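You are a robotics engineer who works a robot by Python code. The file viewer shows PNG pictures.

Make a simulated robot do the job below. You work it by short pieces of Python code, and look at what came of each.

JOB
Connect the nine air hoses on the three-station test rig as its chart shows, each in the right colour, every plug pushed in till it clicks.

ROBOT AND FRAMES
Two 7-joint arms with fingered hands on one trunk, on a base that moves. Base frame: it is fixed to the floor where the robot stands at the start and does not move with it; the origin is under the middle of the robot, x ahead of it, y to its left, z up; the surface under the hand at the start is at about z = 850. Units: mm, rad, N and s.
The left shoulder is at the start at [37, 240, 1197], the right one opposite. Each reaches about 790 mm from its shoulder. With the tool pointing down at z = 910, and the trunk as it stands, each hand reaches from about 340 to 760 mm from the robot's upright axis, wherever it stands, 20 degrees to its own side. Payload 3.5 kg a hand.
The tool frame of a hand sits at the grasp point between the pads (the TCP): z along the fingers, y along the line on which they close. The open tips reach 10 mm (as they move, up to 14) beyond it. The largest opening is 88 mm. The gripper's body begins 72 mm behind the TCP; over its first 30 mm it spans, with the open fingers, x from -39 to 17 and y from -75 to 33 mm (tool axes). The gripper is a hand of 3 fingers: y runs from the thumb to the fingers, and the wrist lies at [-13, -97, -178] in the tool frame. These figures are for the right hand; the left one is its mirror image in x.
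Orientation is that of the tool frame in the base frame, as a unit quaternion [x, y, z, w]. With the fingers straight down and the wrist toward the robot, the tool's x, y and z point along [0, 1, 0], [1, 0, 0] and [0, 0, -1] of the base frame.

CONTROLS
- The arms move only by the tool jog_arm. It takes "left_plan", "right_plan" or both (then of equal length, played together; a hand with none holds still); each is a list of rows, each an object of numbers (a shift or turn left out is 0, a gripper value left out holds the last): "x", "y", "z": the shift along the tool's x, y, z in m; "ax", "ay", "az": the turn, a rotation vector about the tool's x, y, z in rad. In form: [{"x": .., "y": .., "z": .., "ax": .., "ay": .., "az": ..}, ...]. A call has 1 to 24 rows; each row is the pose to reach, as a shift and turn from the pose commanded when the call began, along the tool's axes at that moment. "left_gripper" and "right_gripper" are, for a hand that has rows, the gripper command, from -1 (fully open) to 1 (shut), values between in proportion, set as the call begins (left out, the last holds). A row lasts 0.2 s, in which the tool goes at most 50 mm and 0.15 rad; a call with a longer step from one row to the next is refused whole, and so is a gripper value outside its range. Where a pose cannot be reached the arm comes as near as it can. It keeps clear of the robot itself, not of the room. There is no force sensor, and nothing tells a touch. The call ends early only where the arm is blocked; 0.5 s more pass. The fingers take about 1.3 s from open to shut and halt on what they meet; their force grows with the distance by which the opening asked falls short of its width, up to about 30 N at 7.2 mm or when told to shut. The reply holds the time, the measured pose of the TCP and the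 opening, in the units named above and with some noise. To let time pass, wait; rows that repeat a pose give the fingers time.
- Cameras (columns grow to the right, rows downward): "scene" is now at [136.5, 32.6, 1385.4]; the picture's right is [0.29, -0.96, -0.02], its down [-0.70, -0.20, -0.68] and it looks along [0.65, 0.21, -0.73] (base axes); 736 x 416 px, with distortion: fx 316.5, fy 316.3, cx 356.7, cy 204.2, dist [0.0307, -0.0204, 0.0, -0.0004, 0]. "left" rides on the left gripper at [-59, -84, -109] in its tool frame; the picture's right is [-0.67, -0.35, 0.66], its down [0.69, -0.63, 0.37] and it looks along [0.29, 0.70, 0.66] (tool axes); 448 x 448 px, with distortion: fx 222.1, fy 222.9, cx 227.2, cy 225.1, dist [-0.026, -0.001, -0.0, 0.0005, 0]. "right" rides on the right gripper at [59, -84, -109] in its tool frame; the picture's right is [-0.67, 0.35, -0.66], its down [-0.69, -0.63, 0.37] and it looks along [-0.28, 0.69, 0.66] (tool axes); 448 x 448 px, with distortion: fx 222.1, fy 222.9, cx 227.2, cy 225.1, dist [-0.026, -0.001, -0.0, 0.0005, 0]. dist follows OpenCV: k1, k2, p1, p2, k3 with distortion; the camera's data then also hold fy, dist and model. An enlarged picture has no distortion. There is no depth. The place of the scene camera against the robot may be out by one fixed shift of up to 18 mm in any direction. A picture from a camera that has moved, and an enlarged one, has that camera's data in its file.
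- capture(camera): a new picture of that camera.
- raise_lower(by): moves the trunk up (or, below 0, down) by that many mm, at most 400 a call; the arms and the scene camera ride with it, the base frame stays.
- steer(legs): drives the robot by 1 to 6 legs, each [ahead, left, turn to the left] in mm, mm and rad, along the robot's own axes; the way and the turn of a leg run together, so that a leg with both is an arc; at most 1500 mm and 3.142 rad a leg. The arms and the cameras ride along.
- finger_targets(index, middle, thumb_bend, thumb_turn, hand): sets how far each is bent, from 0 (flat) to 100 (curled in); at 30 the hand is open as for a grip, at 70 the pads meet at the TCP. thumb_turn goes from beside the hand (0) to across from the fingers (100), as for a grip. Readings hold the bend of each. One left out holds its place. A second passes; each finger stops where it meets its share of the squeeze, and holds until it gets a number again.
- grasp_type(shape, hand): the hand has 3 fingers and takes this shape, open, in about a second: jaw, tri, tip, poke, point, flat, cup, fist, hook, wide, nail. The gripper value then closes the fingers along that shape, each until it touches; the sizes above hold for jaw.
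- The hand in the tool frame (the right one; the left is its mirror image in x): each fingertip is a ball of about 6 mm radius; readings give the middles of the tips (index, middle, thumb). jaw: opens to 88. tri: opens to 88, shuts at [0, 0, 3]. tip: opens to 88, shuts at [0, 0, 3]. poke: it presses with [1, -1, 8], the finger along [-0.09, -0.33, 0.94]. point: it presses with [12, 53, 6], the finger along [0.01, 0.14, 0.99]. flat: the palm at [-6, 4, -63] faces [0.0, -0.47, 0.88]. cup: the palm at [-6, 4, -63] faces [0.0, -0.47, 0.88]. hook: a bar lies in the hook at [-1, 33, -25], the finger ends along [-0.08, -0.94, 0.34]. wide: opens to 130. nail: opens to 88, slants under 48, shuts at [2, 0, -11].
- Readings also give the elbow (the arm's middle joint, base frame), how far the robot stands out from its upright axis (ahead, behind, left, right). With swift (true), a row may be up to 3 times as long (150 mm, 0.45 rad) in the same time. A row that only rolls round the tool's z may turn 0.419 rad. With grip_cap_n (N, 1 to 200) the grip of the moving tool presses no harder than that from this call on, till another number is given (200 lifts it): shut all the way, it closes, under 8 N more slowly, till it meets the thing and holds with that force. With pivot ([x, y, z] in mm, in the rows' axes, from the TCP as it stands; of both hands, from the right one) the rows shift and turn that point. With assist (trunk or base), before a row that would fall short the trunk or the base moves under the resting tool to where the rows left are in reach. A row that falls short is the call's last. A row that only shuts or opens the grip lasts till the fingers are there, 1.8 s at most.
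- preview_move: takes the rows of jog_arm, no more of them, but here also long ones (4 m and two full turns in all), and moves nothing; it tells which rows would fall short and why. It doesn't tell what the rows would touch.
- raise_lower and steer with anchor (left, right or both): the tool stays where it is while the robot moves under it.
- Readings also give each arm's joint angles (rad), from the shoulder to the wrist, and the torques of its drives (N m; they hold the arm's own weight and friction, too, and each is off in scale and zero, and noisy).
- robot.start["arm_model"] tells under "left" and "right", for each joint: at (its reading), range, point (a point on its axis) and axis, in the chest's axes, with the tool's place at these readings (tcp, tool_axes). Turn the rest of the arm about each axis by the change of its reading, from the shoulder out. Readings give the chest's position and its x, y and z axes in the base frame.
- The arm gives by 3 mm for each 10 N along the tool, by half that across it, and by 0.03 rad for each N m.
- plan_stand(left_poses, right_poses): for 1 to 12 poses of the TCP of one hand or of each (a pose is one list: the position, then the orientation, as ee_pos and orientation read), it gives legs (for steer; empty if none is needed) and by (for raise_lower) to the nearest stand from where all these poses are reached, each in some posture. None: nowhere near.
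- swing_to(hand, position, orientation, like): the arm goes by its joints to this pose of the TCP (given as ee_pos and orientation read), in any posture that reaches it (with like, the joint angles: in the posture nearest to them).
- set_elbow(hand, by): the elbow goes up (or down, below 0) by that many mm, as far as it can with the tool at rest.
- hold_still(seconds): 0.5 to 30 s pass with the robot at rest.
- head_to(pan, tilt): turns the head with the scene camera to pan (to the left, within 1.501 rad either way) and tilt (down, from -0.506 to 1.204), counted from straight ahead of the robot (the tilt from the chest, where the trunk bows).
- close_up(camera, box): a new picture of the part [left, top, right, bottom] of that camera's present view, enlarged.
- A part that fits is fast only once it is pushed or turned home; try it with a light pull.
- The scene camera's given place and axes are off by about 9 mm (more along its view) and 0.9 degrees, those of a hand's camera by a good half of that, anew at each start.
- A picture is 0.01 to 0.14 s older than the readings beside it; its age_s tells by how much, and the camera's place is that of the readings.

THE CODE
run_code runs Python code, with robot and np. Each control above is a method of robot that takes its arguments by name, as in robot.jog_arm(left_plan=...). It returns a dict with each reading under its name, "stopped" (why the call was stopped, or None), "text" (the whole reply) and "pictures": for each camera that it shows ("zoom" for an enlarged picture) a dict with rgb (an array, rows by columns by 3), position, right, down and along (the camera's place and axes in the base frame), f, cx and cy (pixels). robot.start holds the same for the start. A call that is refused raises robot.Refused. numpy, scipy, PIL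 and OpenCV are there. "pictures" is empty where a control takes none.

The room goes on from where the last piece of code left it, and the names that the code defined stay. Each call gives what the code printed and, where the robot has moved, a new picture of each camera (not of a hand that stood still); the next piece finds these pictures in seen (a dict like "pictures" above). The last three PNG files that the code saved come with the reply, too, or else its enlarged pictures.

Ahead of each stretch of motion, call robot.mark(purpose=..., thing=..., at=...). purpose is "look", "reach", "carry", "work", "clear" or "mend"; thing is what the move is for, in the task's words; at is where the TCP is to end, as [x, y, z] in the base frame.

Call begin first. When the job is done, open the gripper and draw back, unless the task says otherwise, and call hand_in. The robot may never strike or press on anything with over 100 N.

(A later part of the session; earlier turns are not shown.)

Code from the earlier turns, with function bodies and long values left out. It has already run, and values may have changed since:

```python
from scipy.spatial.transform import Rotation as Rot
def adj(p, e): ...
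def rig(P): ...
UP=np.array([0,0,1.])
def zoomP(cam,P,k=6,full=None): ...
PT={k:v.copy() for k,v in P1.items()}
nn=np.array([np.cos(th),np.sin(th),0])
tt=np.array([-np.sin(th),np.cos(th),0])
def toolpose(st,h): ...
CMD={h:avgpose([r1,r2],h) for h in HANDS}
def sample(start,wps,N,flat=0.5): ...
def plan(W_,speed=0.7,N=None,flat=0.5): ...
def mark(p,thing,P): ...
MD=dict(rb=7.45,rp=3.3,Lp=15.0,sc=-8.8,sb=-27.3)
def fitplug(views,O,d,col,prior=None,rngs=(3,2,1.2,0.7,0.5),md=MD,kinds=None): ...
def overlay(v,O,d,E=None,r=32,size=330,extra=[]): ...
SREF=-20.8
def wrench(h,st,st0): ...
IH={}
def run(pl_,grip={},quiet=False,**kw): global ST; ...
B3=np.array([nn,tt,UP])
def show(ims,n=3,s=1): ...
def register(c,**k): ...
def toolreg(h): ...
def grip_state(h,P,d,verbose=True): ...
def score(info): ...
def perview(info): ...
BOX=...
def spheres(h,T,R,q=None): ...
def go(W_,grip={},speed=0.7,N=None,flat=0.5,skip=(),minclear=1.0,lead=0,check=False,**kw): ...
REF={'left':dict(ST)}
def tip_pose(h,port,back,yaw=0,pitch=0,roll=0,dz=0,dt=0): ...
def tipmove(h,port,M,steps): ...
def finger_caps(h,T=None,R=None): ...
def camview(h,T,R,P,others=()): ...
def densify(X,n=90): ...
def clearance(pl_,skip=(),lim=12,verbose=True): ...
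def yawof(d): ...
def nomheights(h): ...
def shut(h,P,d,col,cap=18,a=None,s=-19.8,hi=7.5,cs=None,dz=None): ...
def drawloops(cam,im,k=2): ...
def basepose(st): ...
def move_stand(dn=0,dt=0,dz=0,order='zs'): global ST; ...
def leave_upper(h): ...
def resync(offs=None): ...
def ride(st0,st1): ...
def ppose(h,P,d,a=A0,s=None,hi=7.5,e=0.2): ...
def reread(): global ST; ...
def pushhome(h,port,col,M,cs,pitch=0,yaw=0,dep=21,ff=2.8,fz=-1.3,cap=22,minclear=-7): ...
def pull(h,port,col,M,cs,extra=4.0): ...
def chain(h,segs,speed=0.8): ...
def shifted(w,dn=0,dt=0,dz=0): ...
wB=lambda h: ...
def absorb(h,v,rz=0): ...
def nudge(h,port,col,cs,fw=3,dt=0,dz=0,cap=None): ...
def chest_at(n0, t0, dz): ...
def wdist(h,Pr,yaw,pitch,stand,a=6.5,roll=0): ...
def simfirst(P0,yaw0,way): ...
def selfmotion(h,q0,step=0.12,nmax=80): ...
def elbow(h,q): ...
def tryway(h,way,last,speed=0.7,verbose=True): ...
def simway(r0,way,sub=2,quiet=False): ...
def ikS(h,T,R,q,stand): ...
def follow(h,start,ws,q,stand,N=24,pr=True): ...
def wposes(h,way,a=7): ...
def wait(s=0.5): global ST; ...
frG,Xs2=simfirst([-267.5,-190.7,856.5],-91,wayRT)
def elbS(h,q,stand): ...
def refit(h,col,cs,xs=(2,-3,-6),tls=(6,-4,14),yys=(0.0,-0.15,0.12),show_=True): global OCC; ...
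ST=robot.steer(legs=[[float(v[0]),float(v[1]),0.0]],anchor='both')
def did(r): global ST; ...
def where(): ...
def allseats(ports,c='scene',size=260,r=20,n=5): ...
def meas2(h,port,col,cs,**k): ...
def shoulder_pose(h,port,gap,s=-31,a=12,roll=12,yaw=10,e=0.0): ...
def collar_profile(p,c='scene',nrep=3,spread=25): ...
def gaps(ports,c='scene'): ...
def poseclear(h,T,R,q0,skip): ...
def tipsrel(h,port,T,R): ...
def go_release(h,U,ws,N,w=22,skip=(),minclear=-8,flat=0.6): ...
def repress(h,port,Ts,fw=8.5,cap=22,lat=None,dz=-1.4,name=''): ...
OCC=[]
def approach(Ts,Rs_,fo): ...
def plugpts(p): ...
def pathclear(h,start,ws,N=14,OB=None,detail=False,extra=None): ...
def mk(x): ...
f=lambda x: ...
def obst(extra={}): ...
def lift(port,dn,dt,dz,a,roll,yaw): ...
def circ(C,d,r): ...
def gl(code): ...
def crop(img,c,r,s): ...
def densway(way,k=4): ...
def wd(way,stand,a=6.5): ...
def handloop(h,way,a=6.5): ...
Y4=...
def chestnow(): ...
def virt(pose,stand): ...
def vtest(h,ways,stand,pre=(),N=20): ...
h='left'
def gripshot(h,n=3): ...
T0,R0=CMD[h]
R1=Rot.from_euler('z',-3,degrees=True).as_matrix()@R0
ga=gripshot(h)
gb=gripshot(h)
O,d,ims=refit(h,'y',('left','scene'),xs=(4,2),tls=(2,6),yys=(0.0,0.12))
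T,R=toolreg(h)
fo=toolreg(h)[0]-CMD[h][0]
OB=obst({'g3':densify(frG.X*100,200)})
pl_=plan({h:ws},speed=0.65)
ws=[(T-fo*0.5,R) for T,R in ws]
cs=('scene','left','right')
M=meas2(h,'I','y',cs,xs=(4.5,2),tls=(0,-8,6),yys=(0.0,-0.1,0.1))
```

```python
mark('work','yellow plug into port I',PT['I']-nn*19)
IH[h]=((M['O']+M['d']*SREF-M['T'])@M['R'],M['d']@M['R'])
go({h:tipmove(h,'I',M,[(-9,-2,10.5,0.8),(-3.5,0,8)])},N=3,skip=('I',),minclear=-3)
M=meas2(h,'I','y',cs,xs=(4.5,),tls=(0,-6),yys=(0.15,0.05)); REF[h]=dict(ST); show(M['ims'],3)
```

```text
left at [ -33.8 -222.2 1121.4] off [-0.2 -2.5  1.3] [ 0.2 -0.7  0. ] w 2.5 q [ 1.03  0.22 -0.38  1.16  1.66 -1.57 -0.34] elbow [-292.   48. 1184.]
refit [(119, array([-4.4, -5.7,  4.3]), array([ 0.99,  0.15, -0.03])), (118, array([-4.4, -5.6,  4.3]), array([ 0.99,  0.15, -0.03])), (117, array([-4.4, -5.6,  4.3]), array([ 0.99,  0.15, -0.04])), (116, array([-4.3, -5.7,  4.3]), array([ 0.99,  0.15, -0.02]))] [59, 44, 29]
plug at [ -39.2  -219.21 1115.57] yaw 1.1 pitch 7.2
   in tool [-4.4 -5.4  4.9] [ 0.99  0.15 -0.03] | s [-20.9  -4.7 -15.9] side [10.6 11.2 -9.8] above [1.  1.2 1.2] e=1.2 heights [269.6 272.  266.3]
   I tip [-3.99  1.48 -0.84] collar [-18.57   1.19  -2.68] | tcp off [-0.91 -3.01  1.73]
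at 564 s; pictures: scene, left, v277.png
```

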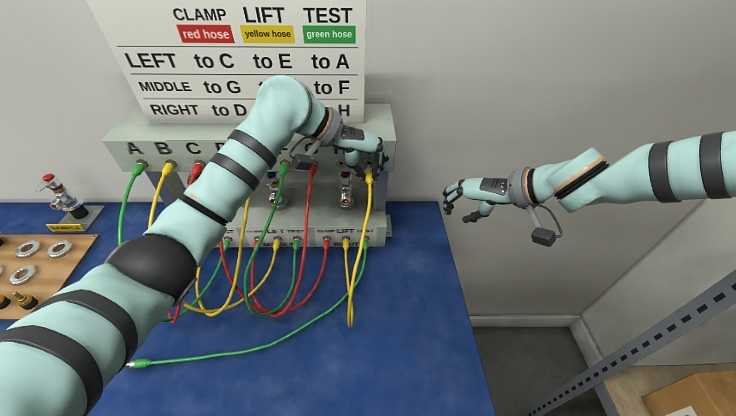

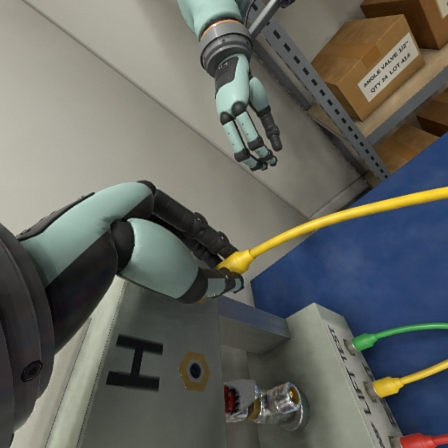

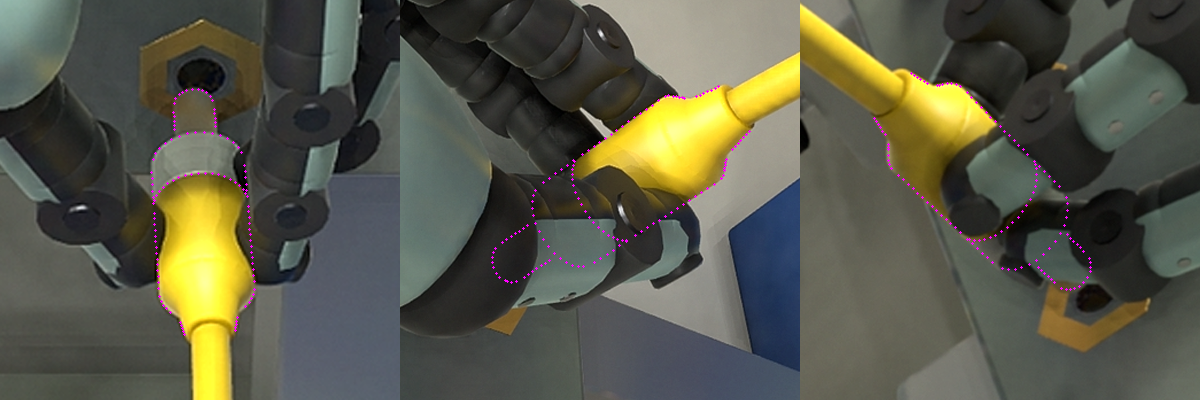

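```python
go({h:tipmove(h,'I',M,[(-2.6,0.8,6.8,0.2),(5,0.3,5,0.2)])},N=4,skip=('I',),minclear=-6)
M=meas2(h,'I','y',cs,xs=(4.5,),tls=(0,-6),yys=(0.15,0.05)); print(wrench(h,ST,REF[h])); show(M['ims'],3)
```

```text
clearance: [(3.2, ('left', 'pip', 'beam'), 4), (7.9, ('left', 'tip', 'beam'), 4), (8.6, ('left', 'palm', 'beam'), 4)]
left at [ -28.6 -225.4 1124.6] off [-4.  -4.6  2.3] [ 0.3 -0.5 -0. ] w 2.5 q [ 1.1   0.2  -0.36  1.03  1.72 -1.6  -0.37] elbow [-282.   37. 1201.]
refit [(111, array([-6.6, -3.7,  4.1]), array([ 1.  , -0.02, -0.02])), (110, array([-6.6, -3.7,  4.1]), array([ 1.  , -0.02, -0.02])), (48, array([-7.1, -2.9,  4.1]), array([ 0.97,  0.22, -0.04])), (47, array([-6.8, -3. ,  4.2]), array([ 0.98,  0.21, -0.01]))] [55, 45, 35]
plug at [ -34.5  -223.19 1118.64] yaw 9.8 pitch 2.2
   in tool [-6.5 -4.2  5.1] [ 1.   -0.02 -0.02] | s [-19.5  -7.2 -16.3] side [10.4 11.6 -9.1] above [1.3 1.7 1.9] e=1.7 heights [273.1 274.1 269.7]
   I tip [ 0.45  2.84 -0.89] collar [-14.02   0.34  -1.44] | tcp off [-3.14 -4.51  2.41]
(array([-9.8 , -2.18,  0.43]), array([-0.09, -0.35,  0.34]))
at 565 s; pictures: scene, left, v278.png
```

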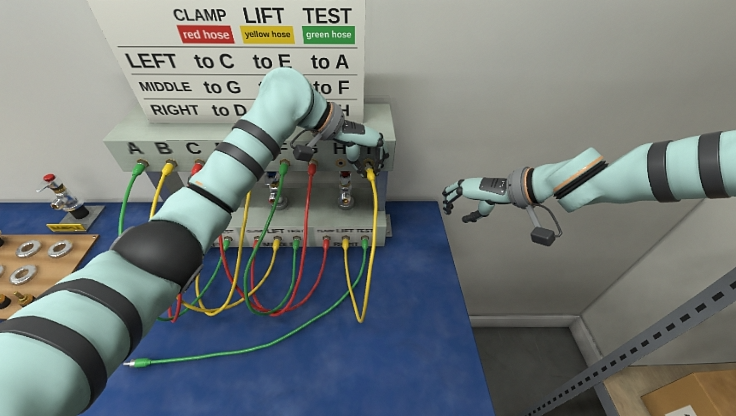

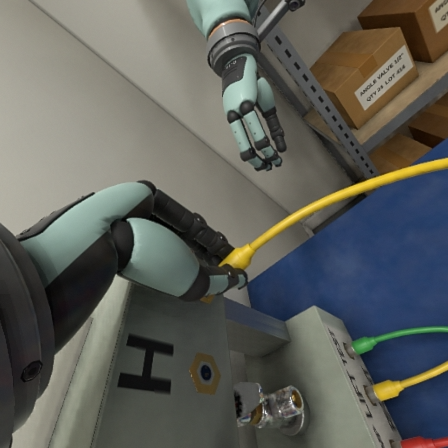

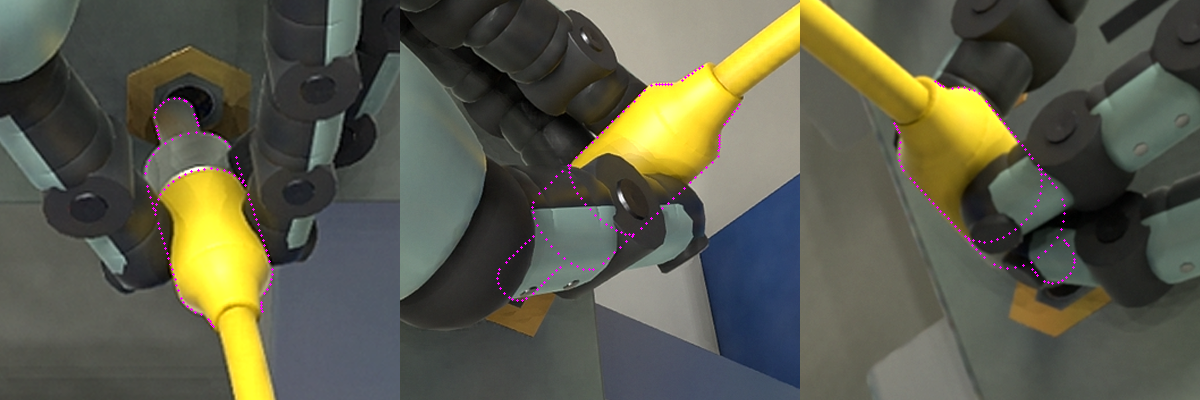

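```python
mark('mend','yellow plug into port I',PT['I']-nn*33)
T0,R0=CMD[h]
go({h:[(T0-nn*6.5,R0)]},N=2,skip=('I',),minclear=-6)
M=meas2(h,'I','y',cs,xs=(6,),tls=(0,),yys=(0.12,0.0)); print(wrench(h,ST,REF[h])); ga=gripshot(h)
wait(0.8); gb=gripshot(h); M=meas2(h,'I','y',cs,xs=(6,),tls=(0,),yys=(0.12,0.0))
show(M['ims']+[ga,gb,np.clip(128+3*(gb.astype(int)-ga),0,255).astype(np.uint8)],3)
```

```text
clearance: [(6.5, ('left', 'pip', 'beam'), 1), (10.6, ('left', 'palm', 'beam'), 1), (11.2, ('left', 'tip', 'beam'), 1)]
left at [ -32.5 -222.9 1124.4] off [-1.4 -2.2  2.1] [ 0.4 -0.7  0.1] w 2.5 q [ 1.07  0.22 -0.37  1.09  1.71 -1.6  -0.34] elbow [-285.   45. 1194.]
refit [(132, array([-5.1, -3.8,  4.9]), array([ 1.  , -0.  , -0.07])), (130, array([-5.1, -3.8,  4.9]), array([ 1.  , -0.  , -0.07]))] [73, 44, 34]
plug at [ -37.34 -219.87 1118.2 ] yaw 9.4 pitch 5.4
   in tool [-5.3 -4.3  5.4] [ 1.   -0.   -0.07] | s [-19.9  -8.  -15.9] side [ 10.2  11.4 -10. ] above [0.7 1.3 2.3] e=1.6 heights [272.  274.  269.7]
   I tip [-2.48  5.91  0.69] collar [-16.91   3.52  -0.7 ] | tcp off [-0.7  -1.39  2.23]
(array([ 0.96, -0.87,  0.93]), array([ 0.23,  0.05, -0.1 ]))
refit [(111, array([-4.4, -3.8,  5.1]), array([ 1.  ,  0.03, -0.06])), (111, array([-4.4, -3.8,  5.1]), array([ 1.  ,  0.03, -0.06]))] [58, 38, 30]
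plug at [ -37.13 -220.2  1117.98] yaw 7.2 pitch 5.1
   in tool [-4.6 -4.2  5.6] [ 1.    0.03 -0.06] | s [-20.2  -8.2 -16.3] side [10.1 11.6 -9.9] above [1.  2.6 2.1] e=1.8 heights [272.  275.  269.2]
   I tip [-2.05  4.25  0.24] collar [-16.58   2.4   -1.06] | tcp off [-1.15 -1.73  2.21]
at 567 s; pictures: scene, left, v279.png
```

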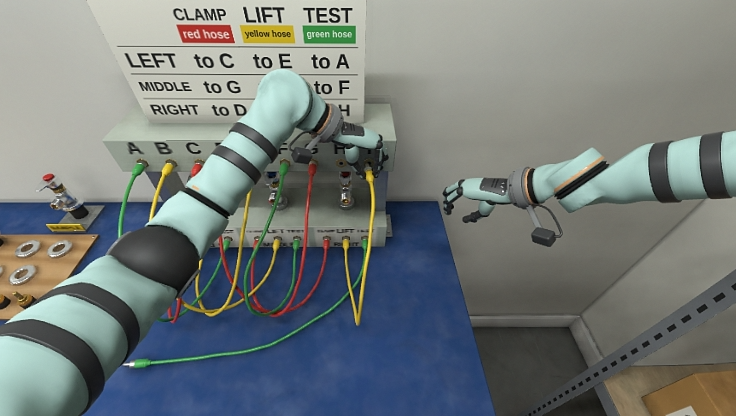

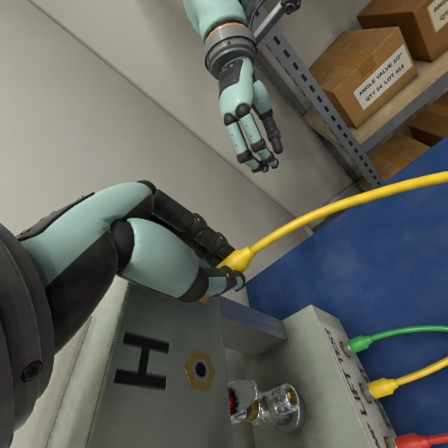

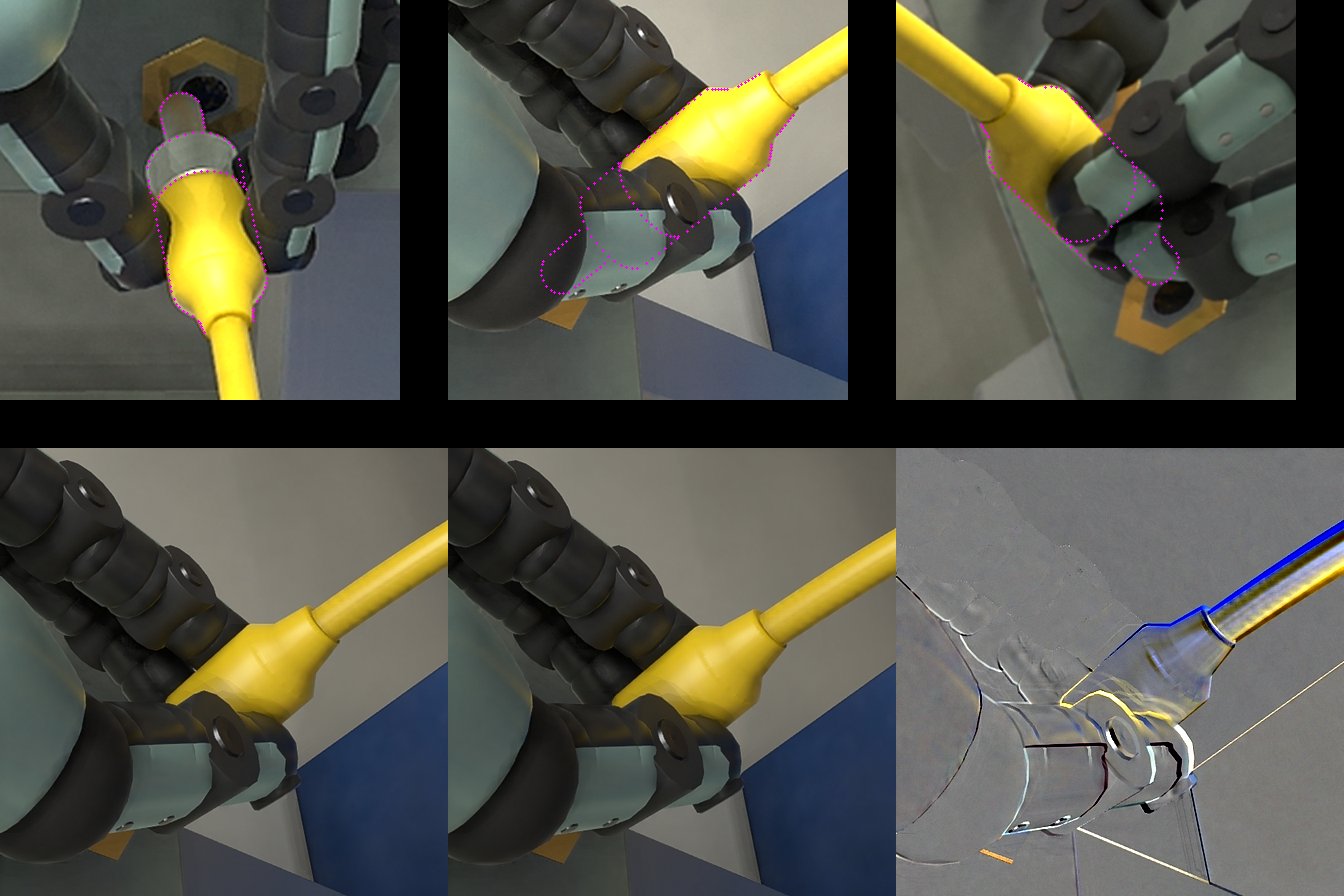

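```python
def quick(h,port,col,M,cs=('scene','left')):
    global OCC
    P=M['O']+M['d']*SREF; reg={c:register(c,near=P,nmax=3,verbose=False) for c in cs}
    vs=[adj(zoomP(c,P+M['d']*6,k=4 if c==h else 6),reg[c]) for c in cs]; OCC=finger_caps(h); res=[]
    for dy in (0,5,-5):
        d0=Rot.from_euler('z',dy,degrees=True).apply(M['d'])
        try:
            O,d,info=fitplug(vs,P-d0*SREF,d0,col,rngs=(2.5,1.5,1.0,0.6,0.5),prior=lambda O,d:np.r_[(d-d0)/0.15,(O+d*SREF-P)/4]); res.append((score(info),O,d,info))
        except Exception as e_: pass
    OCC=[]; s_,O,d,info=max(res,key=lambda r:r[0]); T,R=toolreg(h)
    print('%.1f tip'%ST['clock'],(B3@(O+d*MD['Lp']-PT[port])).round(1),'yaw %.1f pitch %.1f'%(yawof(d),np.degrees(np.arcsin(d[2]))),'in tool',((O+d*SREF-T)@R).round(1),perview(info))
    return dict(O=O,d=d,T=T,R=R,ims=[overlay(v,O,d,r=32,size=400)*1.35 for v in vs])
for i in range(5):
    wait(0.5); M=quick(h,'I','y',M)
```

```text
567.3 tip [-2.3  4.5  0.3] yaw 7.2 pitch 5.0 in tool [-5.  -4.4  5.3] [68, 46]
567.8 tip [-2.3  4.5  0.4] yaw 7.3 pitch 5.2 in tool [-5.  -4.4  5.3] [72, 45]
568.3 tip [-2.3  4.4  0.4] yaw 7.2 pitch 5.0 in tool [-5.  -4.4  5.4] [73, 46]
568.8 tip [-0.9  0.4  0.7] yaw -0.0 pitch 5.6 in tool [-3.8 -4.6  5.3] [68, 46]
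569.5 tip [-0.7 -0.   0.8] yaw -0.9 pitch 5.6 in tool [-3.6 -4.7  5.2] [69, 47]
at 570 s; pictures: scene, 6565_zoom.png, 6566_zoom.png, 6567_zoom.png
```

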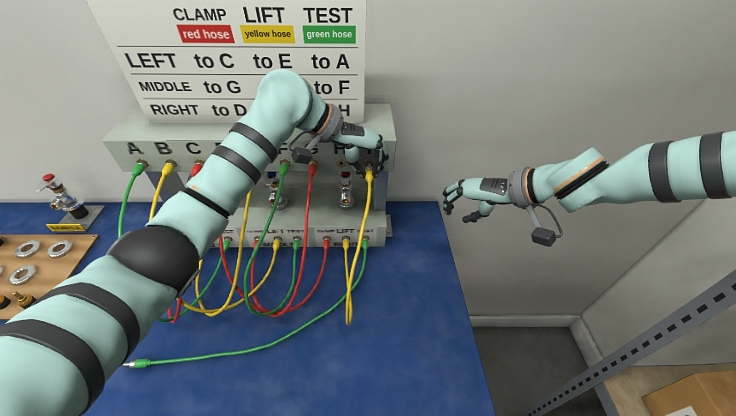

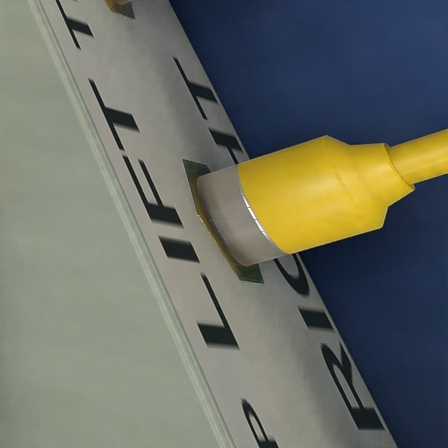

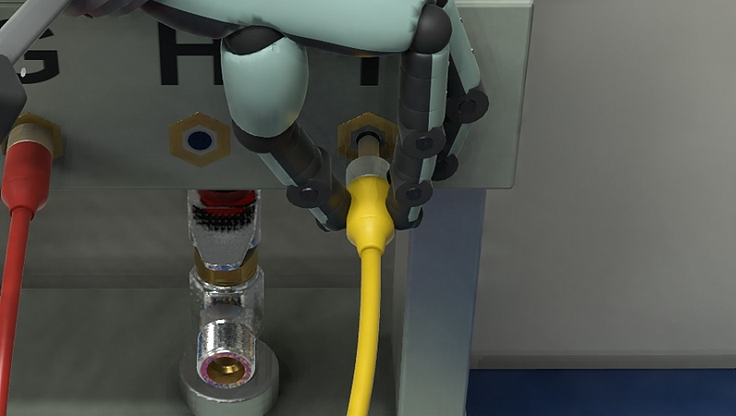

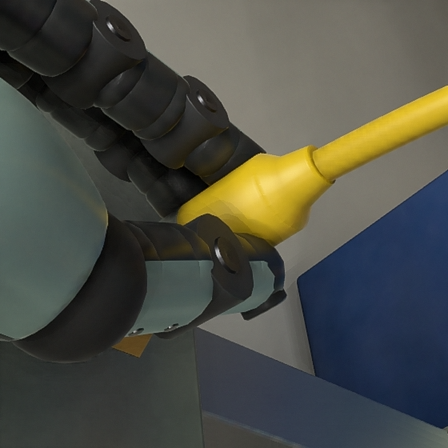

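```python
mark('work','yellow plug into port I',PT['I']-nn*22)
REF[h]=dict(ST)
w=tipmove(h,'I',M,[(3.5,-0.6,5.2,0.0),(7,-0.3,4.2,0.0),(9.5,0,3.2,0.0)])
run({h:(np.array([a for a,b in w]),np.array([b for a,b in w]))})
M=meas2(h,'I','y',cs,xs=(4,),tls=(0,-5),yys=(0.12,0.0)); print(wrench(h,ST,REF[h])); show(M['ims'],3)
```

```text
left at [ -22.7 -223.5 1123.8] off [-2.  -2.3  1. ] [ 0.4 -0.5 -0.1] w 2.5 q [ 1.13  0.2  -0.36  0.96  1.74 -1.61 -0.36] elbow [-279.   34. 1212.]
refit [(110, array([-4.6, -5.2,  5. ]), array([ 0.99,  0.12, -0.06])), (110, array([-4.6, -5.2,  5. ]), array([ 0.99,  0.12, -0.06])), (110, array([-4.6, -5.2,  5. ]), array([ 0.99,  0.12, -0.06])), (109, array([-4.6, -5.2,  5. ]), array([ 0.99,  0.12, -0.06]))] [39, 47, 37]
plug at [ -28.36 -221.27 1118.97] yaw 3.0 pitch 3.9
   in tool [-4.7 -5.3  5.1] [ 0.99  0.12 -0.06] | s [-19.5  -5.  -15.6] side [11.7 11.7 -9.1] above [0.9 1.6 0.7] e=0.9 heights [273.2 274.8 269.1]
   I tip [7.01 0.58 0.48] collar [-7.64 -0.19 -0.51] | tcp off [-2.19 -3.38  2.07]
(array([-6.23, -1.01,  0.52]), array([-0.22,  0.08, -0.11]))
at 571 s; pictures: scene, left, v280.png
```

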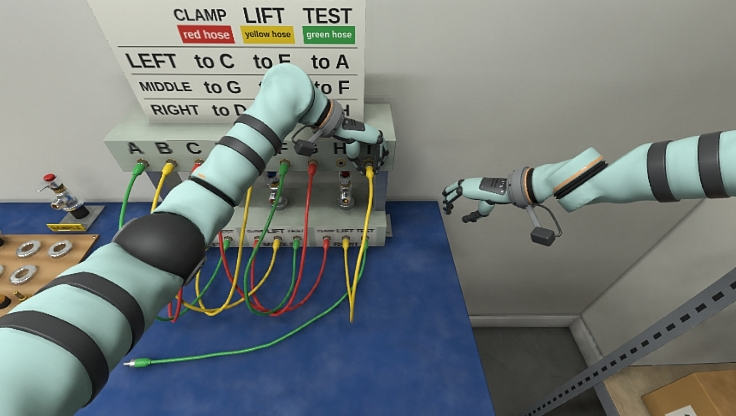

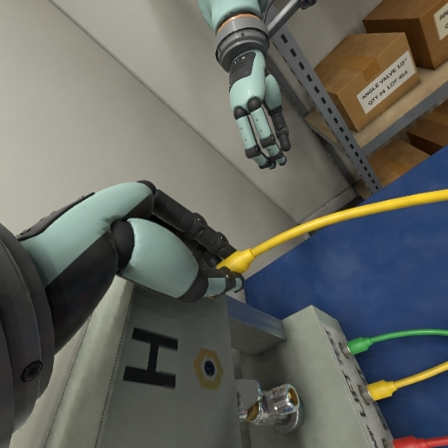

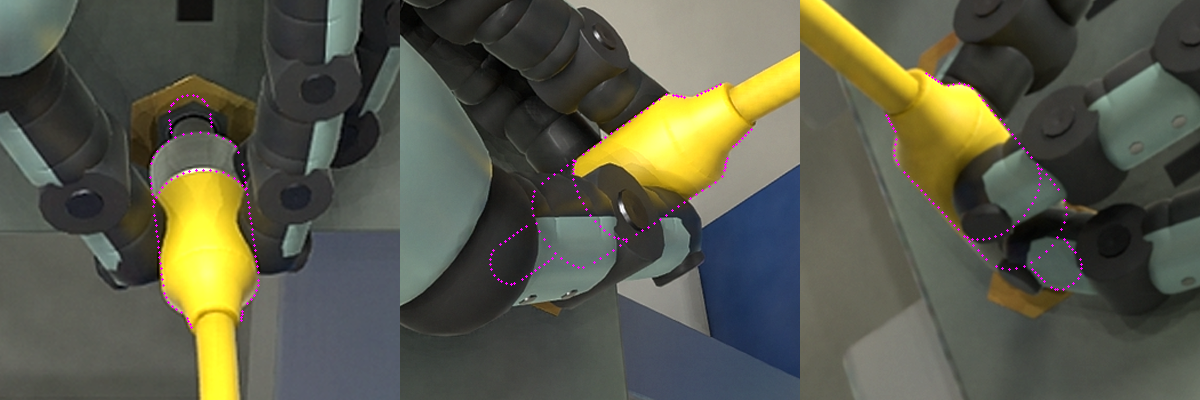

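```python
def beamclear(h,T,R):
    out=[]
    for n,c,r_ in spheres(h,T,R):
        c=rig(c)
        for b in ('beam','chart'):
            lo,hi=BOX[b]; dd=np.linalg.norm(np.maximum(0,np.maximum(np.array(lo)-c,c-np.array(hi))))-r_
            if dd<10: out.append((round(float(dd),1),n,b))
    return sorted(out)
print('now',beamclear(h,M['T'],M['R']))
off=M['T']-CMD[h][0]
for st_ in [(11,0,3),(11,-3,4),(11,-3,6),(14.7,-3,5)]:
    T,R=tipmove(h,'I',M,[st_])[0]; print(st_,beamclear(h,T+off,R@CMD[h][1].T@M['R']))
show([zoomP('right',PT['I']+UP*25-nn*10,k=4)['rgb'],zoomP('scene',PT['I']+UP*25-nn*10,k=6)['rgb']],2)
```

```text
now [(-0.4, 'pip', 'beam'), (5.9, 'tip', 'beam'), (8.4, 'palm', 'beam')]
(11, 0, 3) [(-3.2, 'pip', 'beam'), (2.9, 'tip', 'beam'), (4.9, 'thumbbase', 'beam'), (5.9, 'palm', 'beam')]
(11, -3, 4) [(-0.6, 'pip', 'beam'), (3.6, 'thumbbase', 'beam'), (3.9, 'tip', 'beam'), (5.8, 'palm', 'beam')]
(11, -3, 6) [(0.9, 'pip', 'beam'), (4.0, 'tip', 'beam'), (5.4, 'thumbbase', 'beam'), (6.2, 'palm', 'beam')]
(14.7, -3, 5) [(-3.6, 'pip', 'beam'), (0.3, 'tip', 'beam'), (0.8, 'thumbbase', 'beam'), (4.7, 'palm', 'beam'), (9.9, 'thumbip', 'beam')]
at 571 s; pictures: v281.png
```

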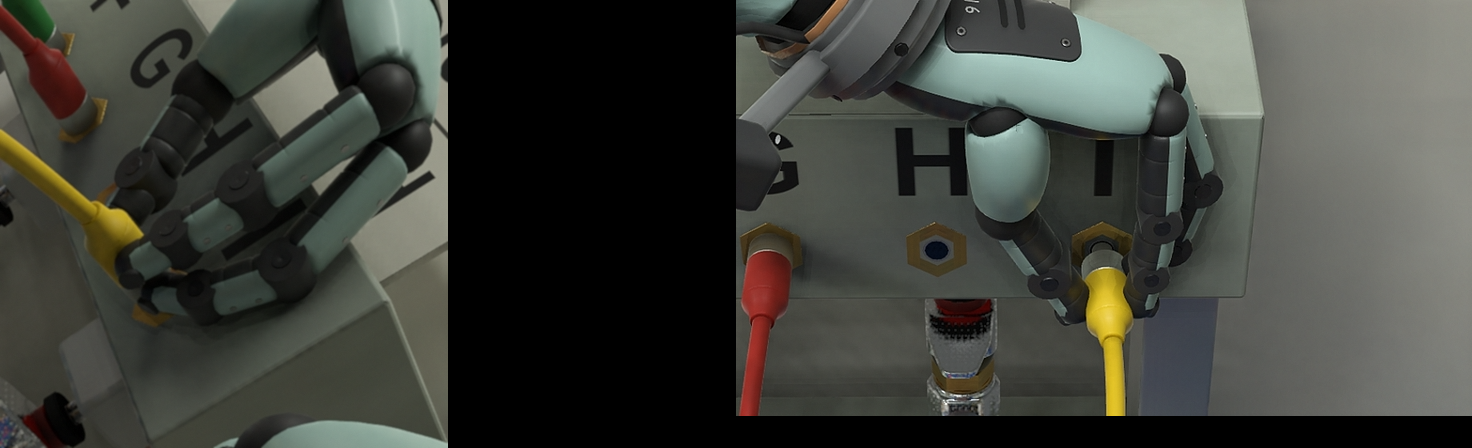

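```python
go({h:tipmove(h,'I',M,[(12,-3,6.5)])},N=3,skip=('I',),minclear=-6)
M=meas2(h,'I','y',cs,xs=(4,),tls=(0,5),yys=(0.1,0.0)); print(wrench(h,ST,REF[h])); show(M['ims'],3)
q0=np.array(ST['left_joint angles'])
for a_,r_,y_ in [(12,12,10),(12,10,8),(10,10,6),(14,6,8)]:
    Ts_,Rs_=shoulder_pose(h,'I',4.2,s=-32.5,a=a_,roll=r_,yaw=y_)
    Te_,Re_=shoulder_pose(h,'I',0,s=-31,a=a_,roll=r_,yaw=y_)
    pc=poseclear(h,Te_,Re_,q0,('I',))
    print(a_,r_,y_,rig(Ts_).round(1), None if pc is None else ([(float(a),b,c) for a,b,c in pc[0][:4]],pc[1].round(2)), tipsrel(h,'I',Ts_,Rs_).tolist(), np.degrees(B3@Rot.from_matrix(Rs_@CMD[h][1].T).as_rotvec()).round(1))
```

```text
clearance: [(-2.7, ('left', 'pip', 'beam'), 1), (0.8, ('left', 'tip', 'beam'), 3), (2.4, ('left', 'thumbbase', 'beam'), 3), (2.7, ('left', 'palm', 'beam'), 3), (9.9, ('left', 'knuckle', 'beam'), 3), (10.6, ('left', 'thumbip', 'beam'), 3)]
left at [ -21.6 -222.3 1124.3] off [-5.3 -3.6  3.4] [ 0.1 -0.4 -0. ] w 2.2 q [ 1.17  0.18 -0.34  0.86  1.78 -1.65 -0.51] elbow [-274.   22. 1220.]
refit [(113, array([-6.6, -3.2,  5.1]), array([ 1.  ,  0.05, -0.06])), (113, array([-6.6, -3.2,  5.1]), array([ 1.  ,  0.05, -0.06])), (113, array([-6.6, -3.2,  5.1]), array([ 1.  ,  0.05, -0.06])), (113, array([-6.6, -3.1,  5.1]), array([ 1.  ,  0.05, -0.06]))] [48, 48, 37]
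plug at [ -27.35 -220.35 1118.66] yaw 1.4 pitch 5.0
   in tool [-6.1 -4.2  4.9] [ 1.    0.05 -0.05] | s [-18.9  -4.7 -16.3] side [11.1 11.7 -9.8] above [0.4 1.5 1. ] e=0.9 heights [272.3 274.8 269. ]
   I tip [8.01 0.5  0.9 ] collar [-6.63  0.15 -0.39] | tcp off [-4.99 -4.45  3.51]
(array([-12.79,  -2.19,   2.77]), array([-0.25, -0.26,  0.21]))
12 12 10 [ -34.5 -219.7 1124.4] ([(11.3, 'beam', 'tip'), (56.0, 'plugG', 'thumbbase'), (64.7, 'loopG', 'thumbbase'), (73.7, 'pillarR', 'tip')], array([ 0.99,  0.25, -0.41,  1.27,  1.51, -1.47, -0.34])) [[-36.9, -11.0, 1.0], [-22.9, -7.8, 4.6], [-35.9, 11.0, -1.0]] [  0.9 -10.6   9.2]
12 10 8 [ -34.5 -219.9 1124.4] ([(11.7, 'beam', 'tip'), (57.8, 'plugG', 'thumbbase'), (66.5, 'loopG', 'thumbbase'), (73.9, 'pillarR', 'tip')], array([ 1.02,  0.24, -0.42,  1.23,  1.54, -1.5 , -0.36])) [[-37.3, -11.0, 0.7], [-23.1, -8.4, 4.3], [-35.5, 11.0, -0.7]] [  2.7 -10.5   7. ]
10 10 6 [ -34.4 -219.9 1124.4] ([(12.2, 'beam', 'tip'), (57.2, 'plugG', 'thumbbase'), (65.7, 'loopG', 'thumbbase'), (71.6, 'chart', 'ring')], array([ 1.05,  0.23, -0.4 ,  1.17,  1.61, -1.54, -0.4 ])) [[-37.7, -11.0, 0.7], [-23.4, -8.9, 3.9], [-35.1, 11.0, -0.7]] [ 2.4 -8.5  4.6]
14 6 8 [ -34.6 -220.1 1124.5] ([(11.8, 'beam', 'tip'), (62.7, 'plugG', 'thumbbase'), (71.4, 'loopG', 'thumbbase'), (73.7, 'pillarR', 'tip')], array([ 1.04,  0.25, -0.46,  1.24,  1.5 , -1.53, -0.32])) [[-37.2, -11.1, -0.2], [-23.2, -8.6, 4.0], [-35.6, 11.1, 0.2]] [  6.9 -12.1   6.9]
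at 571 s; pictures: scene, left, v282.png
```

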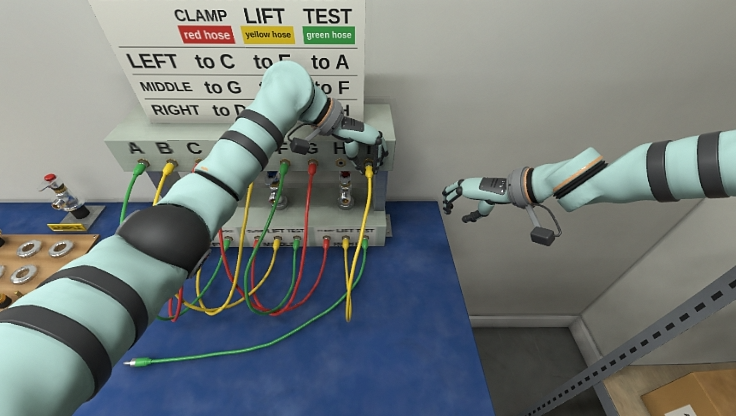

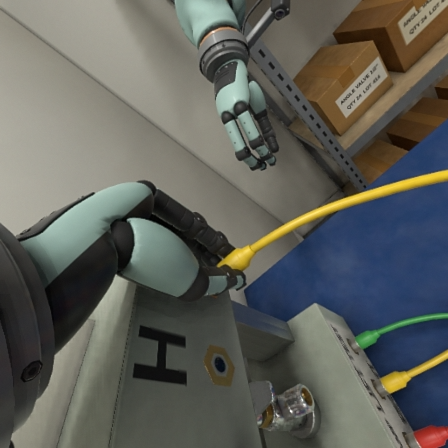

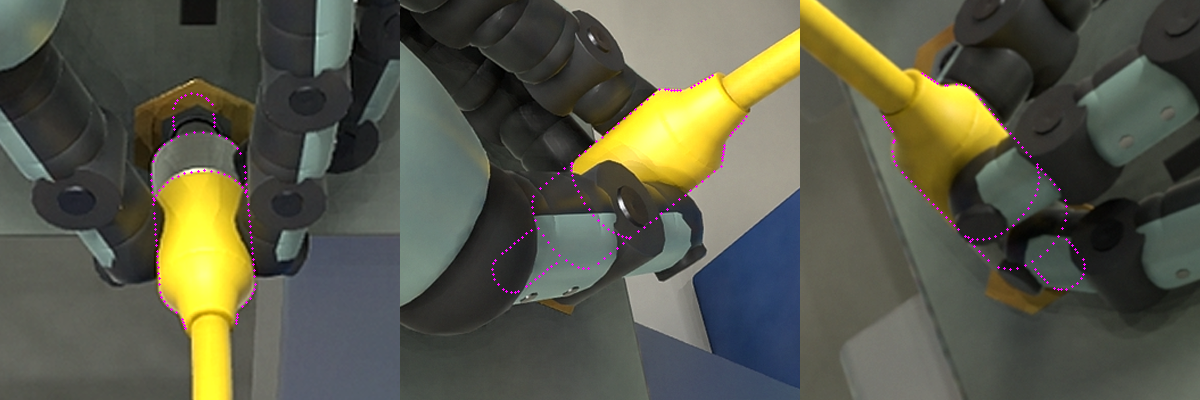

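```python
T0,R0=CMD[h]
go({h:[(T0+UP*2.6+nn*0.3,R0),(T0+UP*3.2+nn*2.5+tt*0.2,R0)]},N=3,skip=('I',),minclear=-8)
M=meas2(h,'I','y',cs,xs=(5,),tls=(0,5),yys=(0.1,0.0)); print(wrench(h,ST,REF[h])); show(M['ims'],3)
```

```text
clearance: [(-4.8, ('left', 'pip', 'beam'), 3), (-1.7, ('left', 'tip', 'beam'), 3), (-0.1, ('left', 'thumbbase', 'beam'), 3), (4.1, ('left', 'palm', 'beam'), 1), (8.1, ('left', 'thumbip', 'beam'), 3), (11.4, ('left', 'knuckle', 'beam'), 1)]
left at [ -17.9 -221.9 1125. ] off [-4.2 -3.4  0.9] [ 0.2 -0.2 -0.2] w 2.1 q [ 1.19  0.18 -0.34  0.84  1.79 -1.66 -0.52] elbow [-275.   22. 1224.]
refit [(118, array([-7.5, -3.9,  5.1]), array([1.  , 0.05, 0.01])), (118, array([-7.5, -3.9,  5.1]), array([1.  , 0.05, 0.01])), (116, array([-7.5, -3.9,  5.1]), array([1.  , 0.05, 0.01])), (115, array([-7.5, -3.9,  5.1]), array([1.  , 0.05, 0.01]))] [43, 52, 35]
plug at [ -25.08 -219.84 1120.54] yaw 0.4 pitch 1.1
   in tool [-6.6 -4.3  4.7] [1.   0.05 0.01] | s [-18.4  -4.3 -15.9] side [11.2 11.7 -9.8] above [0.3 2.4 1.1] e=1.1 heights [274.  276.4 270.7]
   I tip [10.41  0.4   0.36] collar [-4.29  0.29  0.07] | tcp off [-4.68 -4.24  1.98]
(array([-11.46,  -2.58,  -1.16]), array([-0.24,  0.15, -0.11]))
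at 572 s; pictures: scene, v283.png
```

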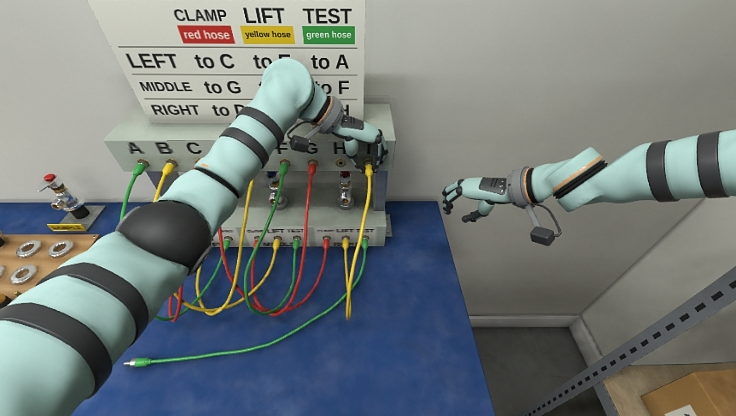

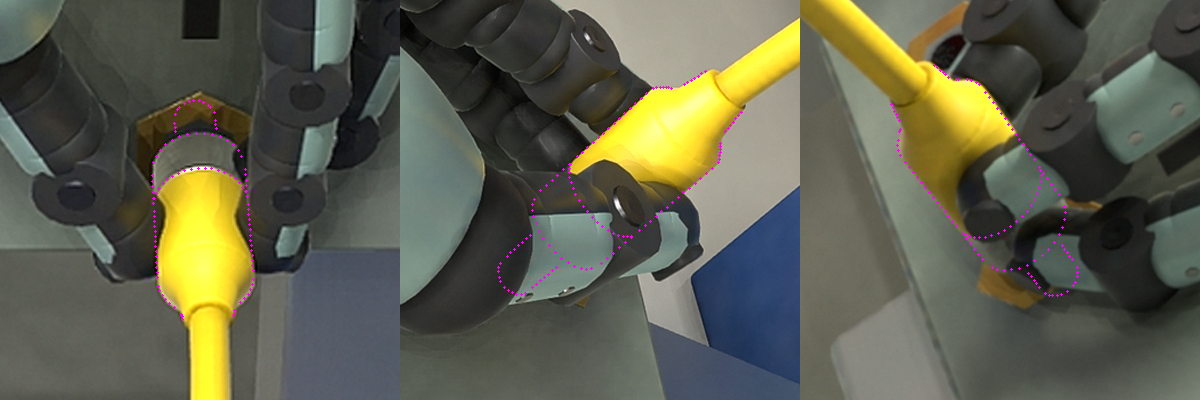

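```python
fo=B3.T@np.array([-1.0,-1.9,2.2]); U=CMD[h][0]-nn*3.2-tt*2.2
TsI,RsI=shoulder_pose(h,'I',4.6,s=-32.3,a=12,roll=10,yaw=8,e=-0.8)
mark('work','yellow plug into port I',TsI)
go_release(h,U,[(TsI-fo,RsI)],4,w=21,skip=('I',),minclear=-10)
T_,R_=toolreg(h); print('tcp err',B3@(T_-TsI), tipsrel(h,'I',T_,R_))
M=quick(h,'I','y',M,cs); grip_state(h,M['O']+M['d']*SREF,M['d']); show(M['ims'],3)
```

```text
clearance: [(2.7, ('left', 'pip', 'beam'), 1), (4.7, ('left', 'tip', 'beam'), 1), (8.9, ('left', 'palm', 'beam'), 1), (9.8, ('left', 'thumbbase', 'beam'), 1)]
left at [ -34.4 -219.9 1122.5] off [-0.7 -2.   1.1] [ 0.3 -0.9  0.3] w 19.5 q [ 1.    0.25 -0.42  1.31  1.51 -1.52 -0.31] elbow [-296.   60. 1174.]
tcp err [ 0.93  0.19 -2.11] [[-36.5 -10.8  -2.3]
 [-22.4  -8.2   1.5]
 [-34.8  11.2  -3.5]]
573.9 tip [11.   0.   0.2] yaw 0.1 pitch 1.2 in tool [8.8 0.6 4.6] [53, 30, 26]
   in tool [8.8 0.6 4.6] [0.97 0.14 0.22] | s [-32.7 -17.9 -32.3] side [ 17.3  16.6 -16.6] above [-2.7  1.4 -1.4] e=-1.3 heights [270.7 275.  267.4]
at 574 s; pictures: scene, left, v284.png
```

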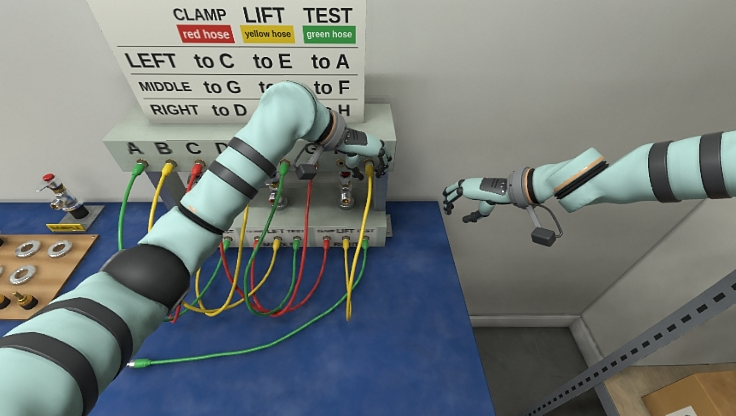

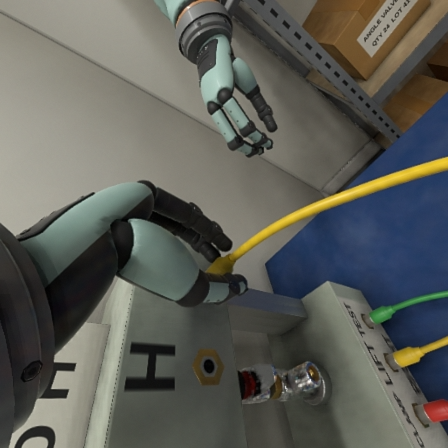

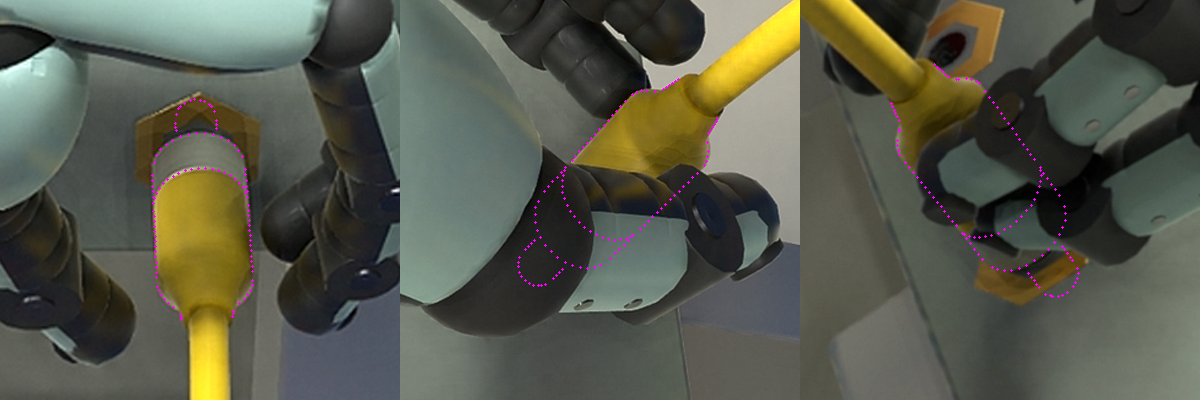

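```python
U=repress(h,'I',TsI+nn*0.9+UP*0.2,fw=11.5,dz=0.0,name='yellow plug into port I')
M['O']=PT['I'].copy(); M=quick(h,'I','y',M,cs); print('collar',B3@(M['O']-PT['I'])); show(M['ims'],3)
```

```text
left at [ -31.9 -220.8 1124.2] off [-10.   -5.7   2. ] [ 0.1 -0.6 -0.2] w 4.5 q [ 1.02  0.24 -0.41  1.24  1.52 -1.51 -0.36] elbow [-293.   55. 1179.]
(array([-22.2 ,   0.1 ,  -3.28]), array([-0.23, -0.29,  0.11])) [-8.99 -4.64  0.76]
   in tool [9.2 1.2 4.4] [0.96 0.13 0.24] | s [-35.7 -19.9 -35.3] side [ 5.5  9.4 -9.2] above [-2.   0.9 -1.2] e=-1.1 heights [270.6 274.  269.3]
576.2 tip [11.5 -0.3  0.8] yaw -0.3 pitch -0.2 in tool [ 6.6 -0.4  3.8] [45, 2, 18]
collar [-3.21 -0.22  0.8 ]
at 576 s; pictures: scene, right, left, v285.png
```

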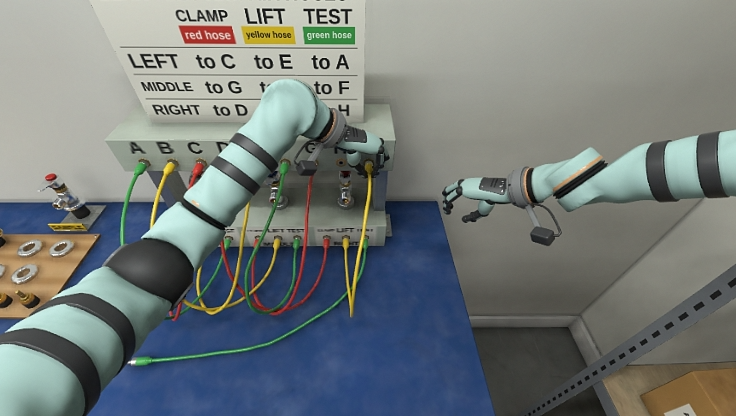

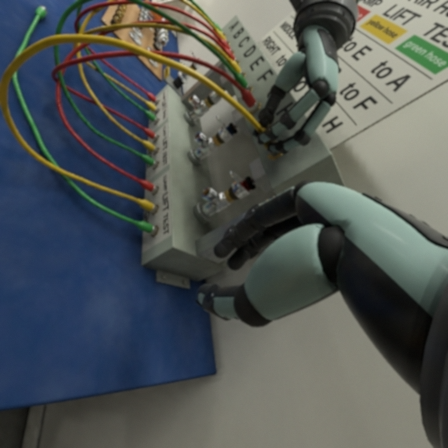

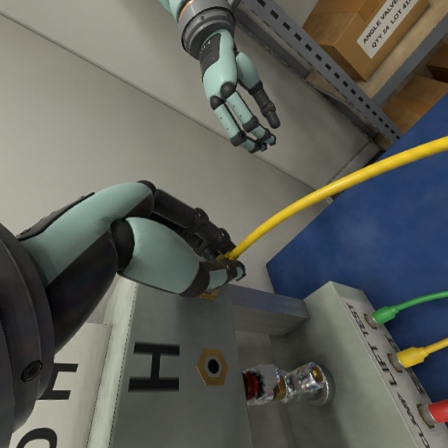

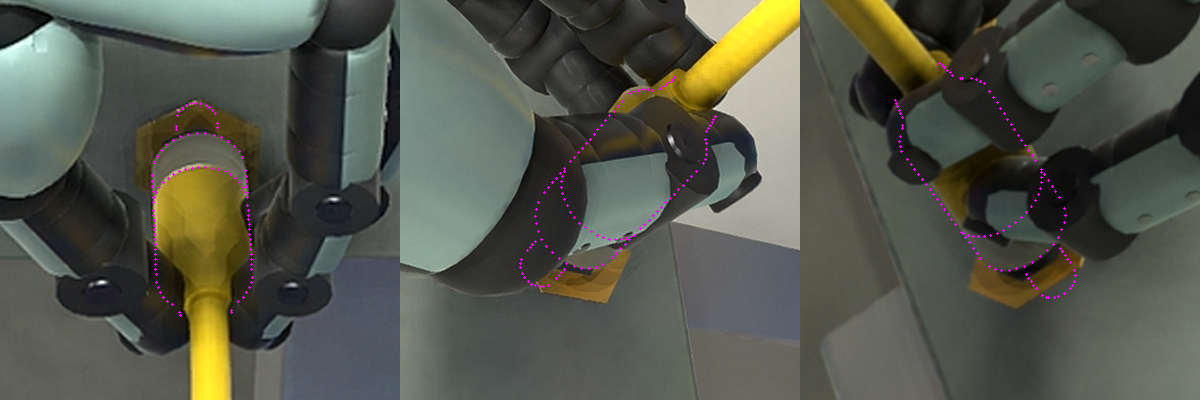

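```python
T0,R0=CMD[h]
go({h:[(T0+nn*3.2+tt*0.9-UP*0.8,R0)]},N=2,skip=('I',),minclear=-8)
print(wrench(h,ST,REF[h]),B3@(toolreg(h)[0]-CMD[h][0]))
M['O']=PT['I']-nn*1.0; M=quick(h,'I','y',M,cs); print('collar',B3@(M['O']-PT['I'])); show(M['ims'],3)
```

```text
clearance: [(1.6, ('left', 'tip', 'beam'), 2), (3.7, ('left', 'pip', 'beam'), 2)]
left at [ -29.6 -219.7 1123.7] off [-10.9  -5.5   2.3] [ 0.2 -0.5 -0.6] w 4.8 q [ 1.02  0.24 -0.41  1.23  1.53 -1.51 -0.37] elbow [-294.   54. 1182.]
(array([-26.7 ,  -4.3 ,  -4.28]), array([-0.13, -0.4 ,  0.19])) [-10.58  -6.79   2.35]
576.9 tip [11.4  0.1  0.2] yaw 0.2 pitch -2.0 in tool [ 5.4 -0.1  2.9] [40, 15, 10]
collar [-3.32  0.09  0.71]
at 577 s; pictures: scene, v286.png
```

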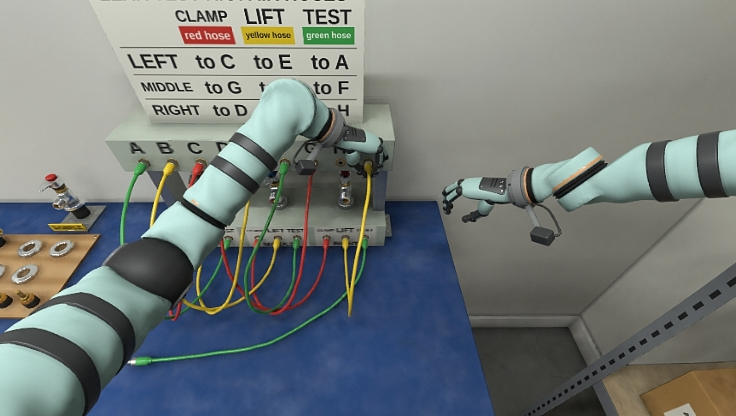

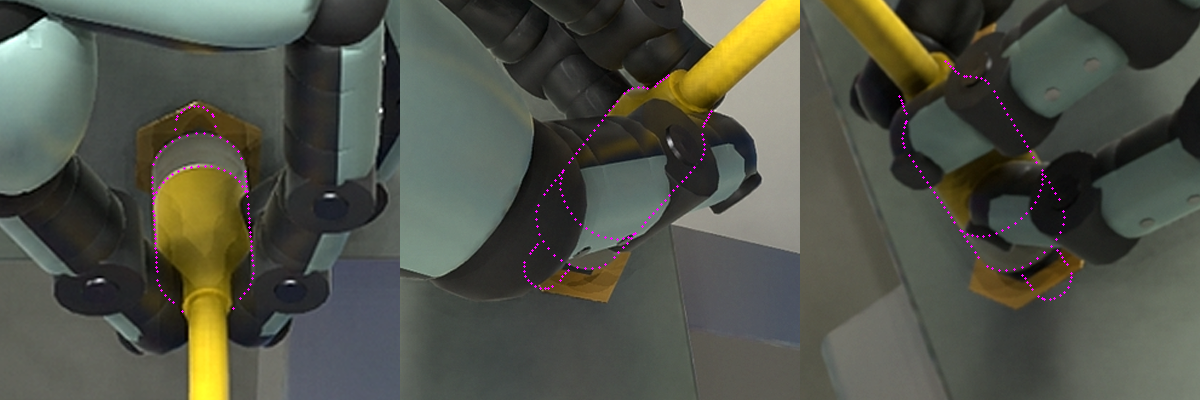

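```python
T0,R0=CMD[h]
go({h:[(T0-tt*0.5-UP*2.3,R0)]},N=3,skip=('I',),minclear=-8)
print(wrench(h,ST,REF[h]),B3@(toolreg(h)[0]-CMD[h][0]))
M['O']=PT['I']-nn*1.0; M['d']=nn.copy(); M=quick(h,'I','y',M,cs); print('collar',B3@(M['O']-PT['I'])); show(M['ims'],3)
```

```text
clearance: [(1.6, ('left', 'tip', 'beam'), 2), (3.7, ('left', 'pip', 'beam'), 2)]
left at [ -25.8 -220.2 1123.2] off [-7.1 -5.5  4.1] [ 0.3 -0.8 -0.4] w 5.0 q [ 1.02  0.23 -0.41  1.22  1.53 -1.5  -0.38] elbow [-293.   53. 1179.]
(array([-18.49,  -2.8 ,  -1.5 ]), array([-0.15, -0.36,  0.17])) [-6.63 -4.92  4.49]
577.8 tip [12.8 -1.   0.1] yaw -2.5 pitch -1.3 in tool [ 3.5 -0.6  1.5] [27, 13, 12]
collar [-1.92 -0.35  0.47]
at 578 s; pictures: scene, left, v287.png
```

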